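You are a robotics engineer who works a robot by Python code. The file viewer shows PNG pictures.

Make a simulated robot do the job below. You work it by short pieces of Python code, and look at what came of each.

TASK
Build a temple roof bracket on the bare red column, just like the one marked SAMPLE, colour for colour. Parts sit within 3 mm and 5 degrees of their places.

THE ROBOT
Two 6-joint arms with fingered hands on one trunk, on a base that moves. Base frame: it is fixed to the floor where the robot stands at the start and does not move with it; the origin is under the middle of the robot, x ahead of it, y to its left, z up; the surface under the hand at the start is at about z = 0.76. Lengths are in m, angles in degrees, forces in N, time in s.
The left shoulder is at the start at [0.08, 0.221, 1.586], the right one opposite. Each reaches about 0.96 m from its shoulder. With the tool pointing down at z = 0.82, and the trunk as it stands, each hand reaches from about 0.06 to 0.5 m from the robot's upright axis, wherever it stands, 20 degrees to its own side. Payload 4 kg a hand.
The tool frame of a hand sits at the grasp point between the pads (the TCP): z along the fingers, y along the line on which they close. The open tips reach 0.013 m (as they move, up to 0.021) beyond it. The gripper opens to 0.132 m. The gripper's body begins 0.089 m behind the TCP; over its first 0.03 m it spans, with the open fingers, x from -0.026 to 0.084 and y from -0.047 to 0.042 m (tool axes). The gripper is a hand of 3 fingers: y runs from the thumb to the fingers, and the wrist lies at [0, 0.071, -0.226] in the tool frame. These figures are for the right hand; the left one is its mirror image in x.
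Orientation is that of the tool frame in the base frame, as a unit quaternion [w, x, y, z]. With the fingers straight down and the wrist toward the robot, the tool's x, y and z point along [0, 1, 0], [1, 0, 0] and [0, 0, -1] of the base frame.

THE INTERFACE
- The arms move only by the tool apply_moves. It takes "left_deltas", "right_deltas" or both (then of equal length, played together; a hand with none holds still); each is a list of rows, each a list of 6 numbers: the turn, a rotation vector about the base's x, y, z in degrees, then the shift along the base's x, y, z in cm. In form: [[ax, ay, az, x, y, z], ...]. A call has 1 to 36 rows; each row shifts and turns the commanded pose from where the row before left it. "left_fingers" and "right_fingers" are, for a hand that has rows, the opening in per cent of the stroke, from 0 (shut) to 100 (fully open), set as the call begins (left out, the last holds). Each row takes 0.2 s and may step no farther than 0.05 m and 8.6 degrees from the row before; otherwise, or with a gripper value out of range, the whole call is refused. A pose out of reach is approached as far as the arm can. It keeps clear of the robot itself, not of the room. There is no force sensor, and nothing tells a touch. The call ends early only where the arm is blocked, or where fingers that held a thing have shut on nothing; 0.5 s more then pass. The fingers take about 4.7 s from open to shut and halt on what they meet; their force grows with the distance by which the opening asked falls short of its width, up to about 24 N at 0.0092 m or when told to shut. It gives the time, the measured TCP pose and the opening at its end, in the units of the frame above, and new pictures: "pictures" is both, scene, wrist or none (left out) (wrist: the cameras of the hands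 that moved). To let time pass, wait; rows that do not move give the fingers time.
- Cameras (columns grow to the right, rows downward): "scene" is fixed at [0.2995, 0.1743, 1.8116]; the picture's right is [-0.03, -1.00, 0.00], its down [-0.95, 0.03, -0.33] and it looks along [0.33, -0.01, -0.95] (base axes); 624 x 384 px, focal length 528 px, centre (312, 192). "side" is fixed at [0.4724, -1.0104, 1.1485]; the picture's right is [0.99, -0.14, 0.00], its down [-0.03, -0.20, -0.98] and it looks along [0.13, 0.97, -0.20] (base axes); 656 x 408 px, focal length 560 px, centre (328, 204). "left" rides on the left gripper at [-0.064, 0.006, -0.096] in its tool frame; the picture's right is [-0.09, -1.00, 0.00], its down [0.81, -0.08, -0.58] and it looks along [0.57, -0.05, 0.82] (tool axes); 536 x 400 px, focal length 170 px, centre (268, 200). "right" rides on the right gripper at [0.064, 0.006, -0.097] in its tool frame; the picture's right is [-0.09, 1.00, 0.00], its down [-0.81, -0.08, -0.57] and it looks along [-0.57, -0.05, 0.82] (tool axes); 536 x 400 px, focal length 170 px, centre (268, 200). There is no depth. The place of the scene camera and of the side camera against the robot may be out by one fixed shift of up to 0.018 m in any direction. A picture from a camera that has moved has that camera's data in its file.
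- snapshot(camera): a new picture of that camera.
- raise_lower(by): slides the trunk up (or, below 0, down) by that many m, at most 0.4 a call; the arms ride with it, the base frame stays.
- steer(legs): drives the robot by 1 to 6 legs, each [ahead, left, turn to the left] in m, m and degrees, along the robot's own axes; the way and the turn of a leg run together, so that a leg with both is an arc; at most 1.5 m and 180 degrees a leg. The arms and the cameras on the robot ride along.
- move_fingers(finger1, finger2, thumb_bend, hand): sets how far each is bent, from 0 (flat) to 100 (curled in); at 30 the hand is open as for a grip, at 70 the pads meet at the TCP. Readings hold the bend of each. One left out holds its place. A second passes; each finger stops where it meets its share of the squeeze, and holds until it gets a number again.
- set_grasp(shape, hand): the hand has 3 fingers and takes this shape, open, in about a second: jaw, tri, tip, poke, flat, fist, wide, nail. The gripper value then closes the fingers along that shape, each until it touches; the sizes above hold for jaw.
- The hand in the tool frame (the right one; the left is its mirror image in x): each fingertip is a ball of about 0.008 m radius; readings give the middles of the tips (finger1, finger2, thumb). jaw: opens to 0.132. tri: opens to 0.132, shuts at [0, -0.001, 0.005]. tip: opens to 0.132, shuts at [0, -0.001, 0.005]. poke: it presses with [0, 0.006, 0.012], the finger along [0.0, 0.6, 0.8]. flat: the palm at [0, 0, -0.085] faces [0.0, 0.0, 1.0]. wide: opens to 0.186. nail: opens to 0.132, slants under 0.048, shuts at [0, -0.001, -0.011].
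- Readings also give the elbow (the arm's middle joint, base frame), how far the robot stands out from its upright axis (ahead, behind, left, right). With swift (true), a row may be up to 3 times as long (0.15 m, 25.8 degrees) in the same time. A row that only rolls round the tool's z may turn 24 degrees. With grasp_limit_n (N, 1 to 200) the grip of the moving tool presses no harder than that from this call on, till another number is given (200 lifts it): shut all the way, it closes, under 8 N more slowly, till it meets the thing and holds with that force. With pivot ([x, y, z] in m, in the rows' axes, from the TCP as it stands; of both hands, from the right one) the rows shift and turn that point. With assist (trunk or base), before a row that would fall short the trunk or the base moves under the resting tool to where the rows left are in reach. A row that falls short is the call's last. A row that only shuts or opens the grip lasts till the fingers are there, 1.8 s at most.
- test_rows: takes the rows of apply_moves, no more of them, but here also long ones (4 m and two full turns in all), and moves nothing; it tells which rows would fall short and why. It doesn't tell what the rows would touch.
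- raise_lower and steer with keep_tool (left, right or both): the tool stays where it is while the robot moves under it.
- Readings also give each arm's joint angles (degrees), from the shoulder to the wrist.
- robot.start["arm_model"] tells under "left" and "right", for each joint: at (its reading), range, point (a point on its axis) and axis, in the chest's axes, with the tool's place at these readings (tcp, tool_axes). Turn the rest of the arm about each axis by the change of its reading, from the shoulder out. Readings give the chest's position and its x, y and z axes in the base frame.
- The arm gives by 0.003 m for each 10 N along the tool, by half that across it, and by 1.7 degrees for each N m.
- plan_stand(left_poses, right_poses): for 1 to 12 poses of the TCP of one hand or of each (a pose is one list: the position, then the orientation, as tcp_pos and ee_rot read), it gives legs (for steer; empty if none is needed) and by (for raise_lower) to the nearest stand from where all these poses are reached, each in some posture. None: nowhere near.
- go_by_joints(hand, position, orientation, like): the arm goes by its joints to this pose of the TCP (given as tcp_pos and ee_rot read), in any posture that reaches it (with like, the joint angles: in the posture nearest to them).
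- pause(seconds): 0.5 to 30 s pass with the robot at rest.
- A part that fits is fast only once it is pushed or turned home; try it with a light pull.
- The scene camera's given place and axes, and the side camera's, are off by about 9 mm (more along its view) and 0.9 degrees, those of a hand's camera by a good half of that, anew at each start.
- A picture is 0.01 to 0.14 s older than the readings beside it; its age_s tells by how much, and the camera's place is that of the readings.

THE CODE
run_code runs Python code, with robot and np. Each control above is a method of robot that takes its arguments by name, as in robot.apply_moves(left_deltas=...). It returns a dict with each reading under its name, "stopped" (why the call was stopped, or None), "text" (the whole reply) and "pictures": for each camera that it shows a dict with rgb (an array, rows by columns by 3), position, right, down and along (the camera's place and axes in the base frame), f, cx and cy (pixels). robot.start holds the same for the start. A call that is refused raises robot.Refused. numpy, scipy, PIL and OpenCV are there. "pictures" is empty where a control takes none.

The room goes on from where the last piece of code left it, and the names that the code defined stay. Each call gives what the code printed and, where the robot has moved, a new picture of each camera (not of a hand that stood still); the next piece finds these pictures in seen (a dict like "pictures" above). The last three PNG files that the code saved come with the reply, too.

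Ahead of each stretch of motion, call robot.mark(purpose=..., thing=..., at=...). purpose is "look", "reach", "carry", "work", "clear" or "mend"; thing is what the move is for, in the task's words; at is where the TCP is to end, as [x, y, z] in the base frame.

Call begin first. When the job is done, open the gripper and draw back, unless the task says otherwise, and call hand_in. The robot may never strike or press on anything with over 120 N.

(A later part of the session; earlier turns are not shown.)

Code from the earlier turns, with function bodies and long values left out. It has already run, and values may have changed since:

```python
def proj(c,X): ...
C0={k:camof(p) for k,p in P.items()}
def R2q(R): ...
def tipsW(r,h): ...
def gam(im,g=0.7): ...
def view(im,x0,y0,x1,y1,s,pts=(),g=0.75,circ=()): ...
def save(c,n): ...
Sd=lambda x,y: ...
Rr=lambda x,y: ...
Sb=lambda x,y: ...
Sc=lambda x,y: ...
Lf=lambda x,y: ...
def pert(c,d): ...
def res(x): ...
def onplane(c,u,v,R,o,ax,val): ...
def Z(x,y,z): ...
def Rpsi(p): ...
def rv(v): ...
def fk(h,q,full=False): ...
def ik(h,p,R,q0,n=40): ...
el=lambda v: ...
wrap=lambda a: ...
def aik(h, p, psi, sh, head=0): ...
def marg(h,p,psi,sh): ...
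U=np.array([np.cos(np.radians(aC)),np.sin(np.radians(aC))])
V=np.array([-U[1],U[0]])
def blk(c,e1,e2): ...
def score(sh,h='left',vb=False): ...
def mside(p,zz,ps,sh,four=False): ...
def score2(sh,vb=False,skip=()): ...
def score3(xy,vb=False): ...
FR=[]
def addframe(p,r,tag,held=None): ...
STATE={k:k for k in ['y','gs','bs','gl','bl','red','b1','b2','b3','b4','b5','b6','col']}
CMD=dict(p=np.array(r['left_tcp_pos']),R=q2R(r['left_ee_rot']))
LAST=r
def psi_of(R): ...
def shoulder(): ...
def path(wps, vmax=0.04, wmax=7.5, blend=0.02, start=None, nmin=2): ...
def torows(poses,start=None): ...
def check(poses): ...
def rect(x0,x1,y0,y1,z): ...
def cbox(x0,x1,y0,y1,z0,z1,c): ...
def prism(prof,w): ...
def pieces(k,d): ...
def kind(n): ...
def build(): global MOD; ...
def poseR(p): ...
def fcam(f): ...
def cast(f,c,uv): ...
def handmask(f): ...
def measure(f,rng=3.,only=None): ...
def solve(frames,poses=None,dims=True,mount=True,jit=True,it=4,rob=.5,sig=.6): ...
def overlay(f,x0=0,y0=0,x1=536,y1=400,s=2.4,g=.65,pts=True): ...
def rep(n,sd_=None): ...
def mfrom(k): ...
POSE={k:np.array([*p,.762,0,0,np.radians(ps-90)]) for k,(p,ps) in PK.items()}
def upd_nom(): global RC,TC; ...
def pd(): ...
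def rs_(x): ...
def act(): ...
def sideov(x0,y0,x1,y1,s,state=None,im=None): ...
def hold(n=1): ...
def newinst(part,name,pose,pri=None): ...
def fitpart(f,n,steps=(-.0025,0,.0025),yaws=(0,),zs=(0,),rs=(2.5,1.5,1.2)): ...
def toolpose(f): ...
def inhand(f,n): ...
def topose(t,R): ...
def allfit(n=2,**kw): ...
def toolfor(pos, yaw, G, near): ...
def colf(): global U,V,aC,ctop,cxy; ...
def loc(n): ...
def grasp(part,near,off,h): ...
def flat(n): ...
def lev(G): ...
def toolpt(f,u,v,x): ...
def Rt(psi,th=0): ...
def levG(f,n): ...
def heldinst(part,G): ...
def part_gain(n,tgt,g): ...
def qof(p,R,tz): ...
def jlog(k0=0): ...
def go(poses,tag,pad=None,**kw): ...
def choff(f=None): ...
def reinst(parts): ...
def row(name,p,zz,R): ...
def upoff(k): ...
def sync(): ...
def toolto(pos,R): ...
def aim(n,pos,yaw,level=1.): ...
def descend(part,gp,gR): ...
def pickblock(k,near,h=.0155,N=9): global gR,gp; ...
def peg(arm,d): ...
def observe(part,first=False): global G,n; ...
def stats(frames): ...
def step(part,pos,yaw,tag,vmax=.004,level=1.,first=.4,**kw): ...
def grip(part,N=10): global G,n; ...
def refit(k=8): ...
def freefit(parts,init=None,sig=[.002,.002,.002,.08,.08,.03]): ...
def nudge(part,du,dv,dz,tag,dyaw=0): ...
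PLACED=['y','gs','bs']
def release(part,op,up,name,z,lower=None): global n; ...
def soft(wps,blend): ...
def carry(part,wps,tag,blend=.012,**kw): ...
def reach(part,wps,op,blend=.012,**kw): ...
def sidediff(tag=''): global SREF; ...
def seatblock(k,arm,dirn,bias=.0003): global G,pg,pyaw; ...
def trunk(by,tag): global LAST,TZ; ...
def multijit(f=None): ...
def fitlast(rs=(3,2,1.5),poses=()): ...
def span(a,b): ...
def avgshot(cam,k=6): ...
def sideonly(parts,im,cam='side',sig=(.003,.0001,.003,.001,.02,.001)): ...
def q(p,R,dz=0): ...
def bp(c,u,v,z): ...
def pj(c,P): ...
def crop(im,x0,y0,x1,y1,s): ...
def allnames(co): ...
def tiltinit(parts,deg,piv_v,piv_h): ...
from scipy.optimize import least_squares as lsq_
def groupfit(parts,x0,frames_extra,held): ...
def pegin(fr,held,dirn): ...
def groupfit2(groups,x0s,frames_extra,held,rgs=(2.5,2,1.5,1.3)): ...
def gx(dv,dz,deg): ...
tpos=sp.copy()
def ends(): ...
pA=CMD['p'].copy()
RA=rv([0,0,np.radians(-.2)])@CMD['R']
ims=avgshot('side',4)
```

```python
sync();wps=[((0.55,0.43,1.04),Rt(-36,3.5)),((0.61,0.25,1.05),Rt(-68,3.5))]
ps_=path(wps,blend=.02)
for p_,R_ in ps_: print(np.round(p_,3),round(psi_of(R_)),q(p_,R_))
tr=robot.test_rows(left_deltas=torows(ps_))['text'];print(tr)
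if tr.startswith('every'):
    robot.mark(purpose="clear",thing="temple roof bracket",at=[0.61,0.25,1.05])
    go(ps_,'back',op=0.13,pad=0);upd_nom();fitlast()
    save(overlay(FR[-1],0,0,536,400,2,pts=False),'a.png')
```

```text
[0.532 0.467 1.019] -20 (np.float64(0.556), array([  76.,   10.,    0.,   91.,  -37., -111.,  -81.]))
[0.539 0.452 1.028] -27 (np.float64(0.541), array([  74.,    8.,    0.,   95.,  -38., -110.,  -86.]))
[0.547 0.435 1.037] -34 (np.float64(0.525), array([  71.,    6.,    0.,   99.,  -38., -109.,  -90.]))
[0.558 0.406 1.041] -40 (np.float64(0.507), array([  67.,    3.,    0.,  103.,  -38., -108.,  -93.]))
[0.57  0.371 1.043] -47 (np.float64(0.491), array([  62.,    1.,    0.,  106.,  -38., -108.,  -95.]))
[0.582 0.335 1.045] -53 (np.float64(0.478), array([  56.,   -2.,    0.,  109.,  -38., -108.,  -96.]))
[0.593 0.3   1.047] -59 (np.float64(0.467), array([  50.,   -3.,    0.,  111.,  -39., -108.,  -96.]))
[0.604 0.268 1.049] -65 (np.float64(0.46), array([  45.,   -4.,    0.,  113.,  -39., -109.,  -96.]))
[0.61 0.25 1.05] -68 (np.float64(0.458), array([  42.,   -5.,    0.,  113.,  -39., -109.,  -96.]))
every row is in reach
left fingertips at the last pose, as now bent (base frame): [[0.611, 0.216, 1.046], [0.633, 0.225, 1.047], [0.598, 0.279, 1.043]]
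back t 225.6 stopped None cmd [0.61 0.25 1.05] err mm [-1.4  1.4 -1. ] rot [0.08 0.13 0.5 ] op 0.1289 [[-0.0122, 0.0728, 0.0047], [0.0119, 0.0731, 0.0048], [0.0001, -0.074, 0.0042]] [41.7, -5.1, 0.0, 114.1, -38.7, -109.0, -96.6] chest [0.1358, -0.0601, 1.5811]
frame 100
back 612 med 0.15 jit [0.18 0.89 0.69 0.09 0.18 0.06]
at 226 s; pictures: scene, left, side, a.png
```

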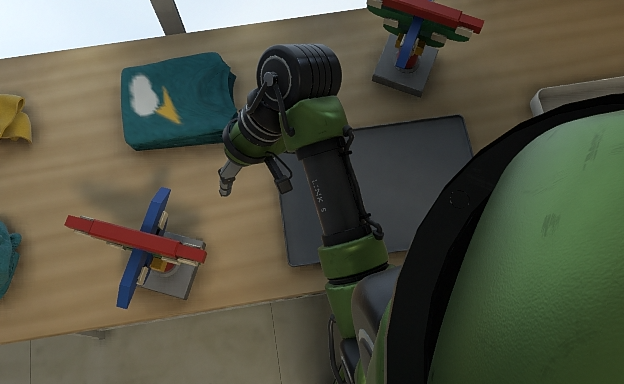

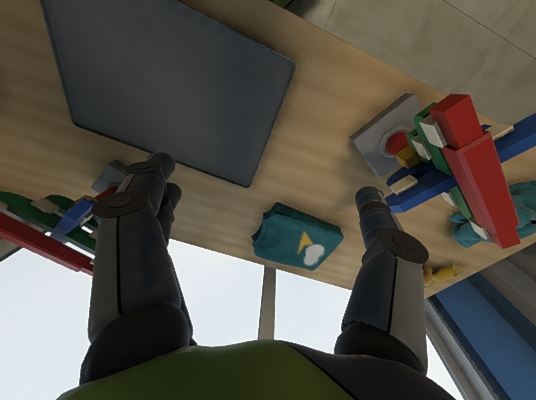

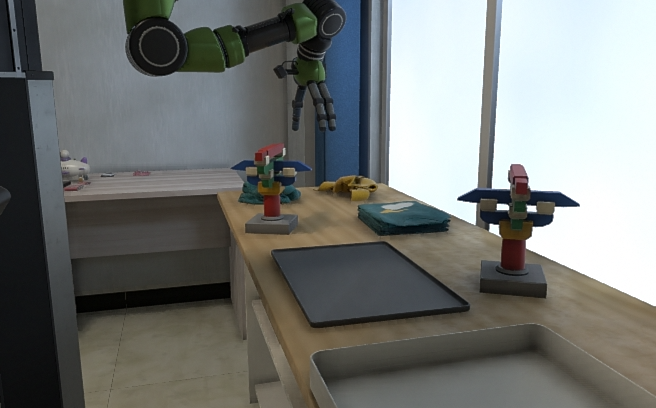

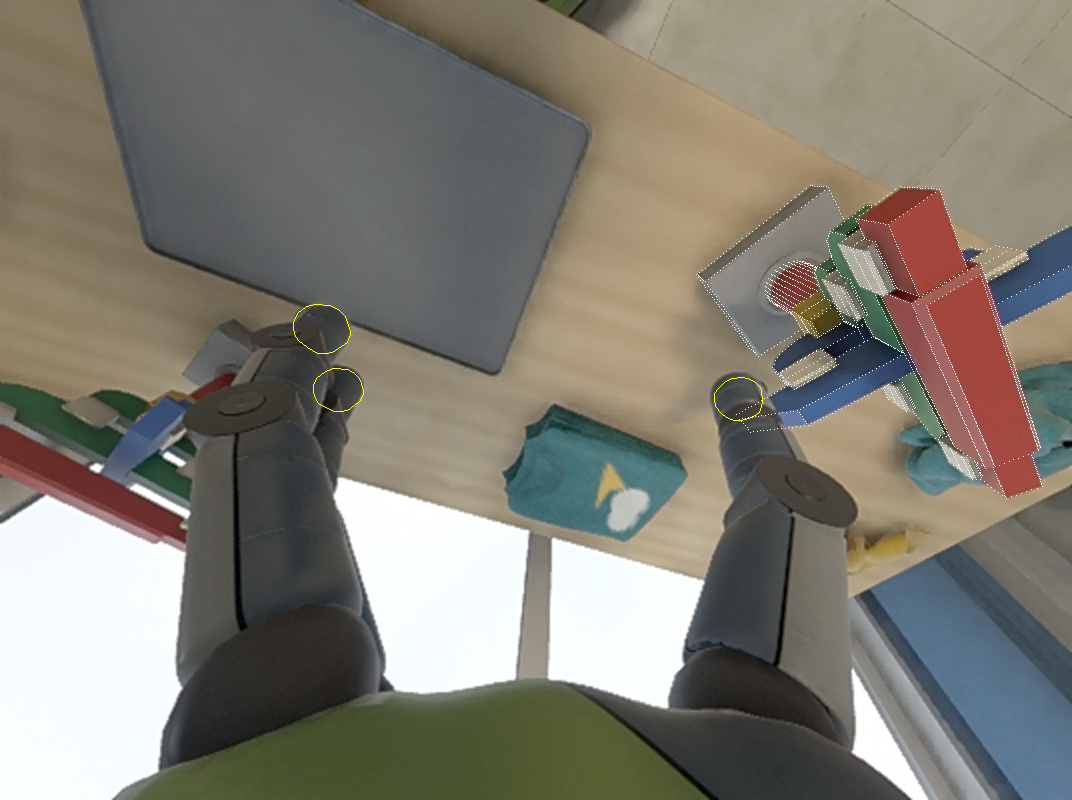

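```python
s=allfit(1)
for k in PLACED: loc(STATE[k])
ims=avgshot('side',6);imc=avgshot('scene',6)
keys=PLACED+['col'];stS={k:k+'@S' for k in keys};c0=POSE['col'][:3].copy()
def setS(x):
    Rq=rv([0,0,x[3]])
    for k in keys: POSE[stS[k]]=topose(np.r_[x[:2],c0[2]+x[2]]+Rq@(POSE[STATE[k]][:3]-c0),Rq@poseR(POSE[STATE[k]]))
frS=[dict(name=nm,cam=C0[nm],rgb=im_,state=stS,tag=nm,jit=np.zeros(6)) for nm,im_ in (('side',ims),('scene',imc))]
def rS(x):
    setS(x);r=[]
    for g in frS:
        c=fcam(g)
        for nn,o in g['obs'].items():
            m=MOD[kind(nn)];p=POSE[nn];X=(m['V'][o['I']]*(1-o['T'])+m['V'][o['J']]*o['T'])@poseR(p).T+p[:3]
            r.append(((proj(c,X)-o['m'])*o['n']).sum(1)*o['w'])
    return np.concatenate(r)
best=None
for x0 in ([.965,-.035,0,0],[.960,-.035,0,0],[.965,-.028,0,0],[.965,-.035,0,-.05],[.97,-.035,0,-.05]):
    x=np.array(x0,float)
    for rg in (4,3,2,1.3):
        setS(x)
        for g in frS: measure(g,rg)
        x=lsq_(rS,x,loss='cauchy',f_scale=rg/3,x_scale=1e-3,max_nfev=8).x
    r=rS(x);sc_=np.exp(-(r/.5)**2).sum();print(x,round(sc_))
    if best is None or sc_>best[0]: best=(sc_,x)
setS(best[1])
save(np.hstack([overlay(frS[0],450,155,590,305,6,pts=False),overlay(frS[1],355,0,495,150,6,pts=False)]),'a.png')
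save(np.hstack([view(ims,220,130,330,240,8),view(imc,55,180,215,317,6.4233)[:880]]) if view(imc,55,180,215,317,6.4233).shape[0]>=880 else view(ims,220,130,330,240,8),'b.png')
```

```text
y@p99 u,v,h mm [ 0.19 -0.52  0.34] tilt about u,v [-0.05 -0.01] yaw 0.53
gs@p99 u,v,h mm [ 0.43 -0.43 22.95] tilt about u,v [ 0.02 -0.01] yaw 0.7
bs@p99 u,v,h mm [ 0.32 -0.27 22.7 ] tilt about u,v [-0. -0.] yaw 0.58
b1@p99 u,v,h mm [-0.18 49.57 48.68] tilt about u,v [ 0.01 -0.01] yaw 0.25
b5@p99 u,v,h mm [  0.72 -50.95  48.83] tilt about u,v [ 0.01 -0.  ] yaw 0.27
b6@p99 u,v,h mm [-49.14  -1.29  48.9 ] tilt about u,v [-0.03 -0.01] yaw 0.94
b4@p99 u,v,h mm [50.79  0.02 48.65] tilt about u,v [0.01 0.01] yaw 0.62
gl@p99 u,v,h mm [ 0.1  -0.23 62.64] tilt about u,v [-0.04 -0.01] yaw 0.52
bl@p99 u,v,h mm [-0.24 -0.38 62.72] tilt about u,v [-0.04 -0.  ] yaw 0.76
b2@p99 u,v,h mm [-0.61 90.7  88.58] tilt about u,v [0.   0.01] yaw 0.09
b3@p99 u,v,h mm [  1.24 -91.12  88.72] tilt about u,v [ 0.   -0.01] yaw 0.56
red@p99 u,v,h mm [ -0.13   0.09 102.73] tilt about u,v [ 0.02 -0.06] yaw 0.61
[ 0.9626 -0.0329  0.0015 -0.1249] 395
[ 0.9626 -0.0329  0.0015 -0.1249] 395
[ 0.9626 -0.0329  0.0015 -0.1249] 395
[ 0.9626 -0.0329  0.0015 -0.1249] 395
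[ 0.9626 -0.0329  0.0015 -0.1249] 395
at 226 s; pictures: a.png, b.png
```

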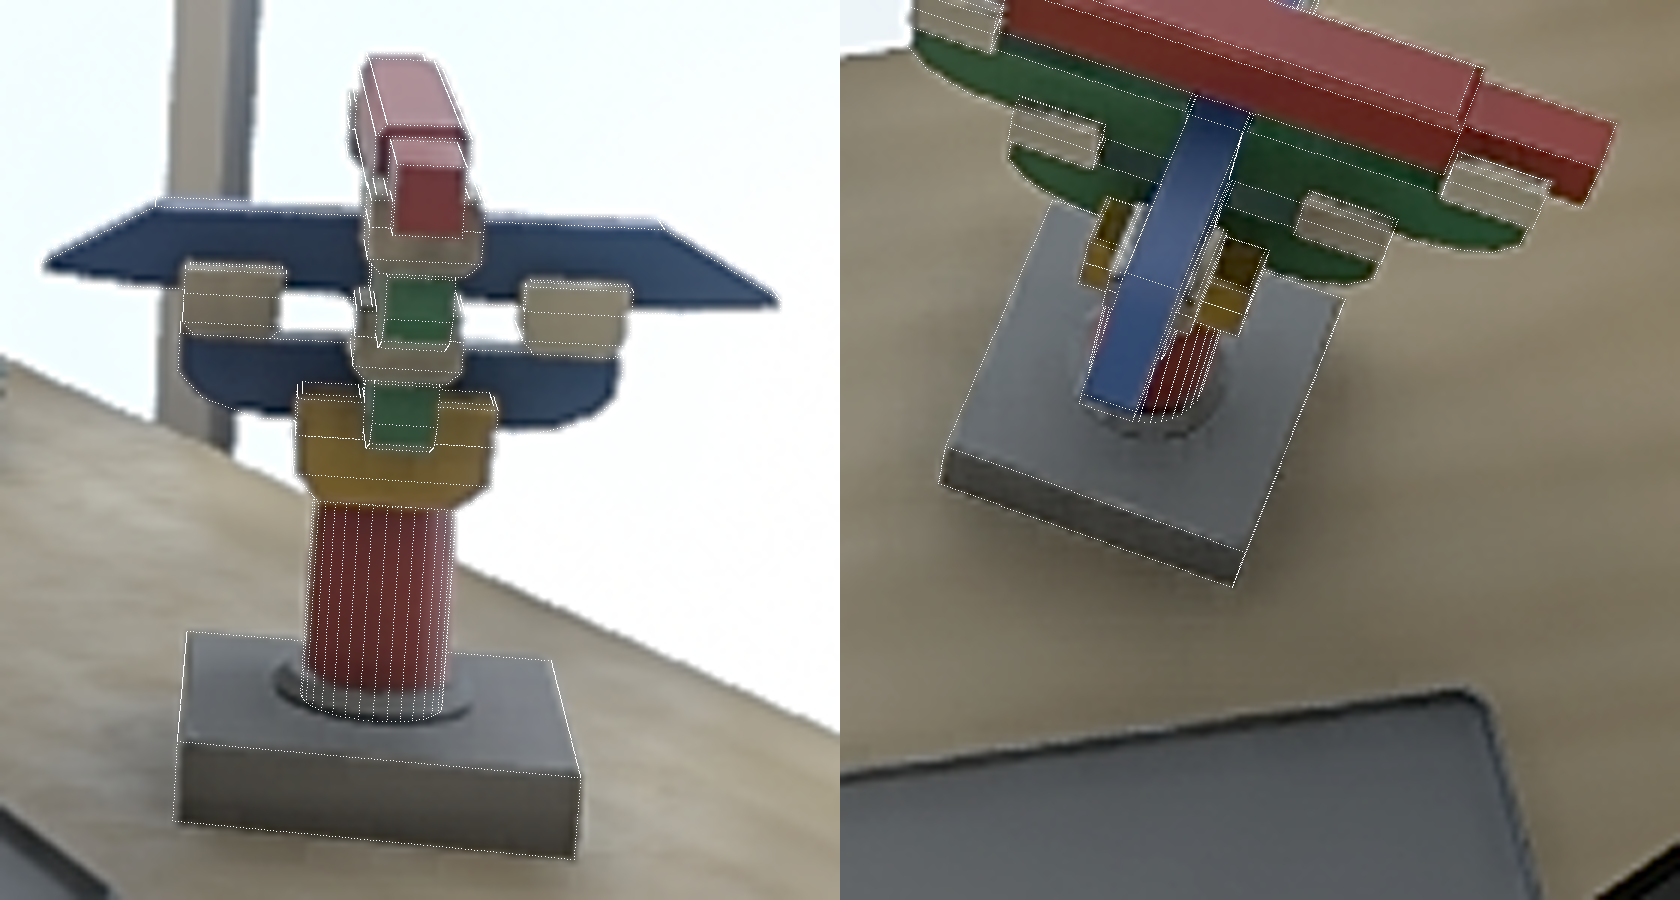

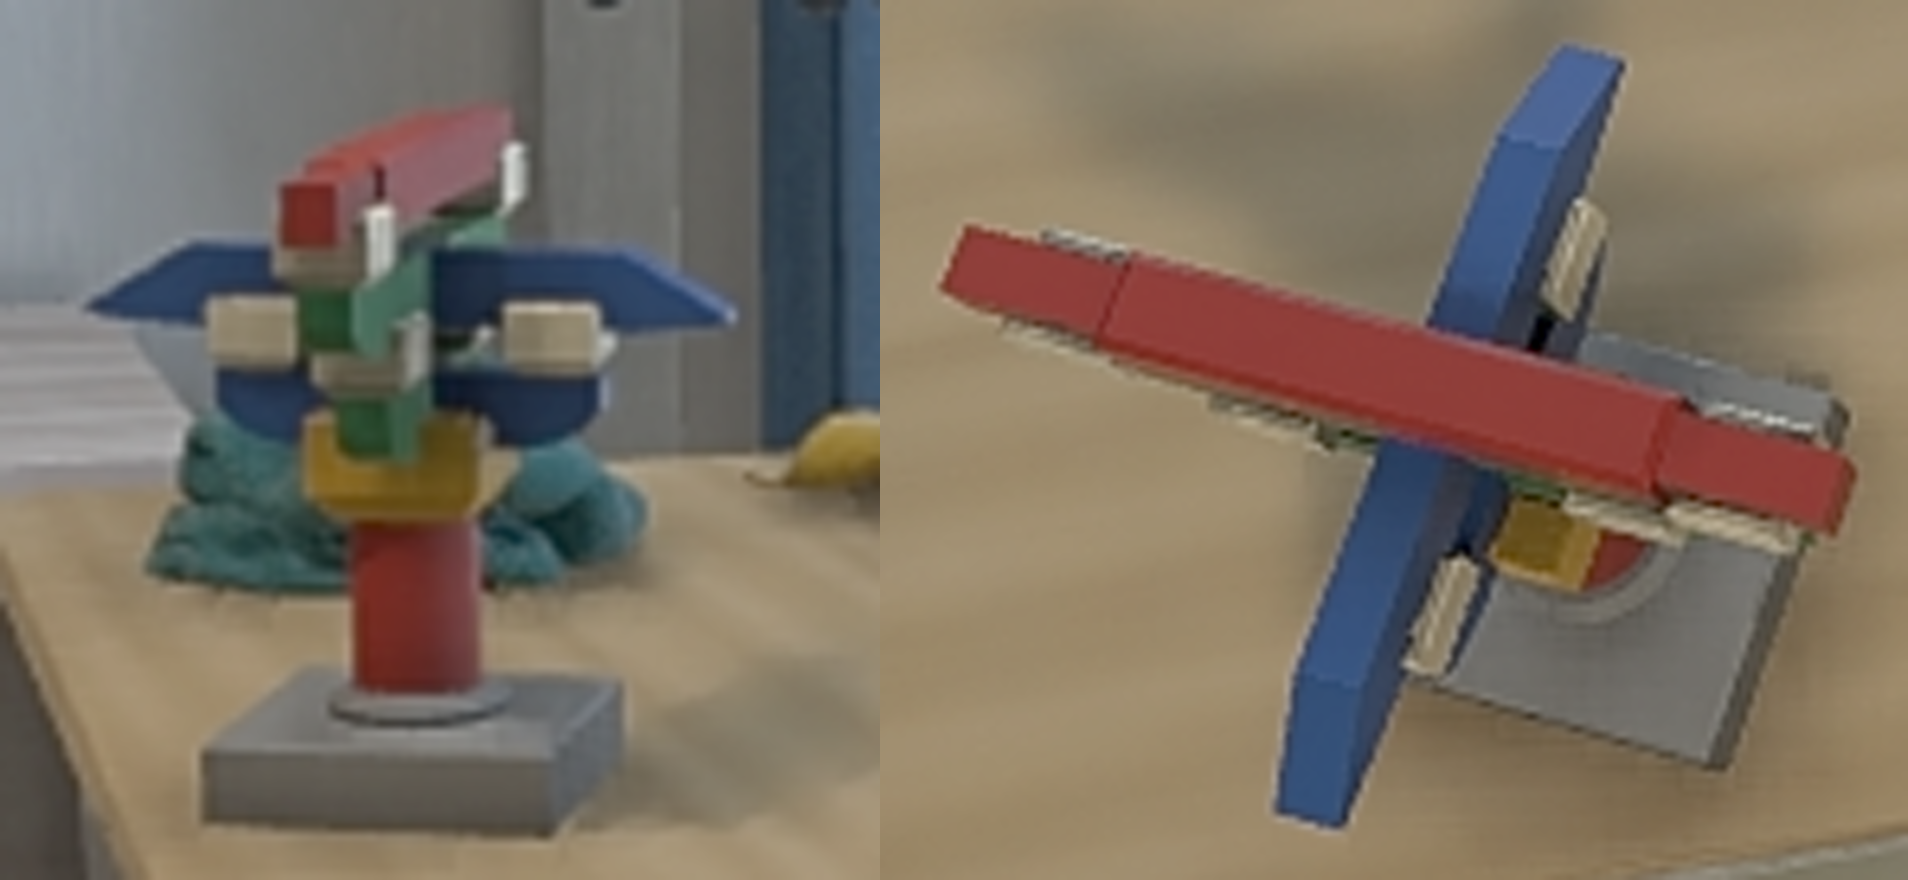

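Request:
hand_in()

```text
Handed in.
```

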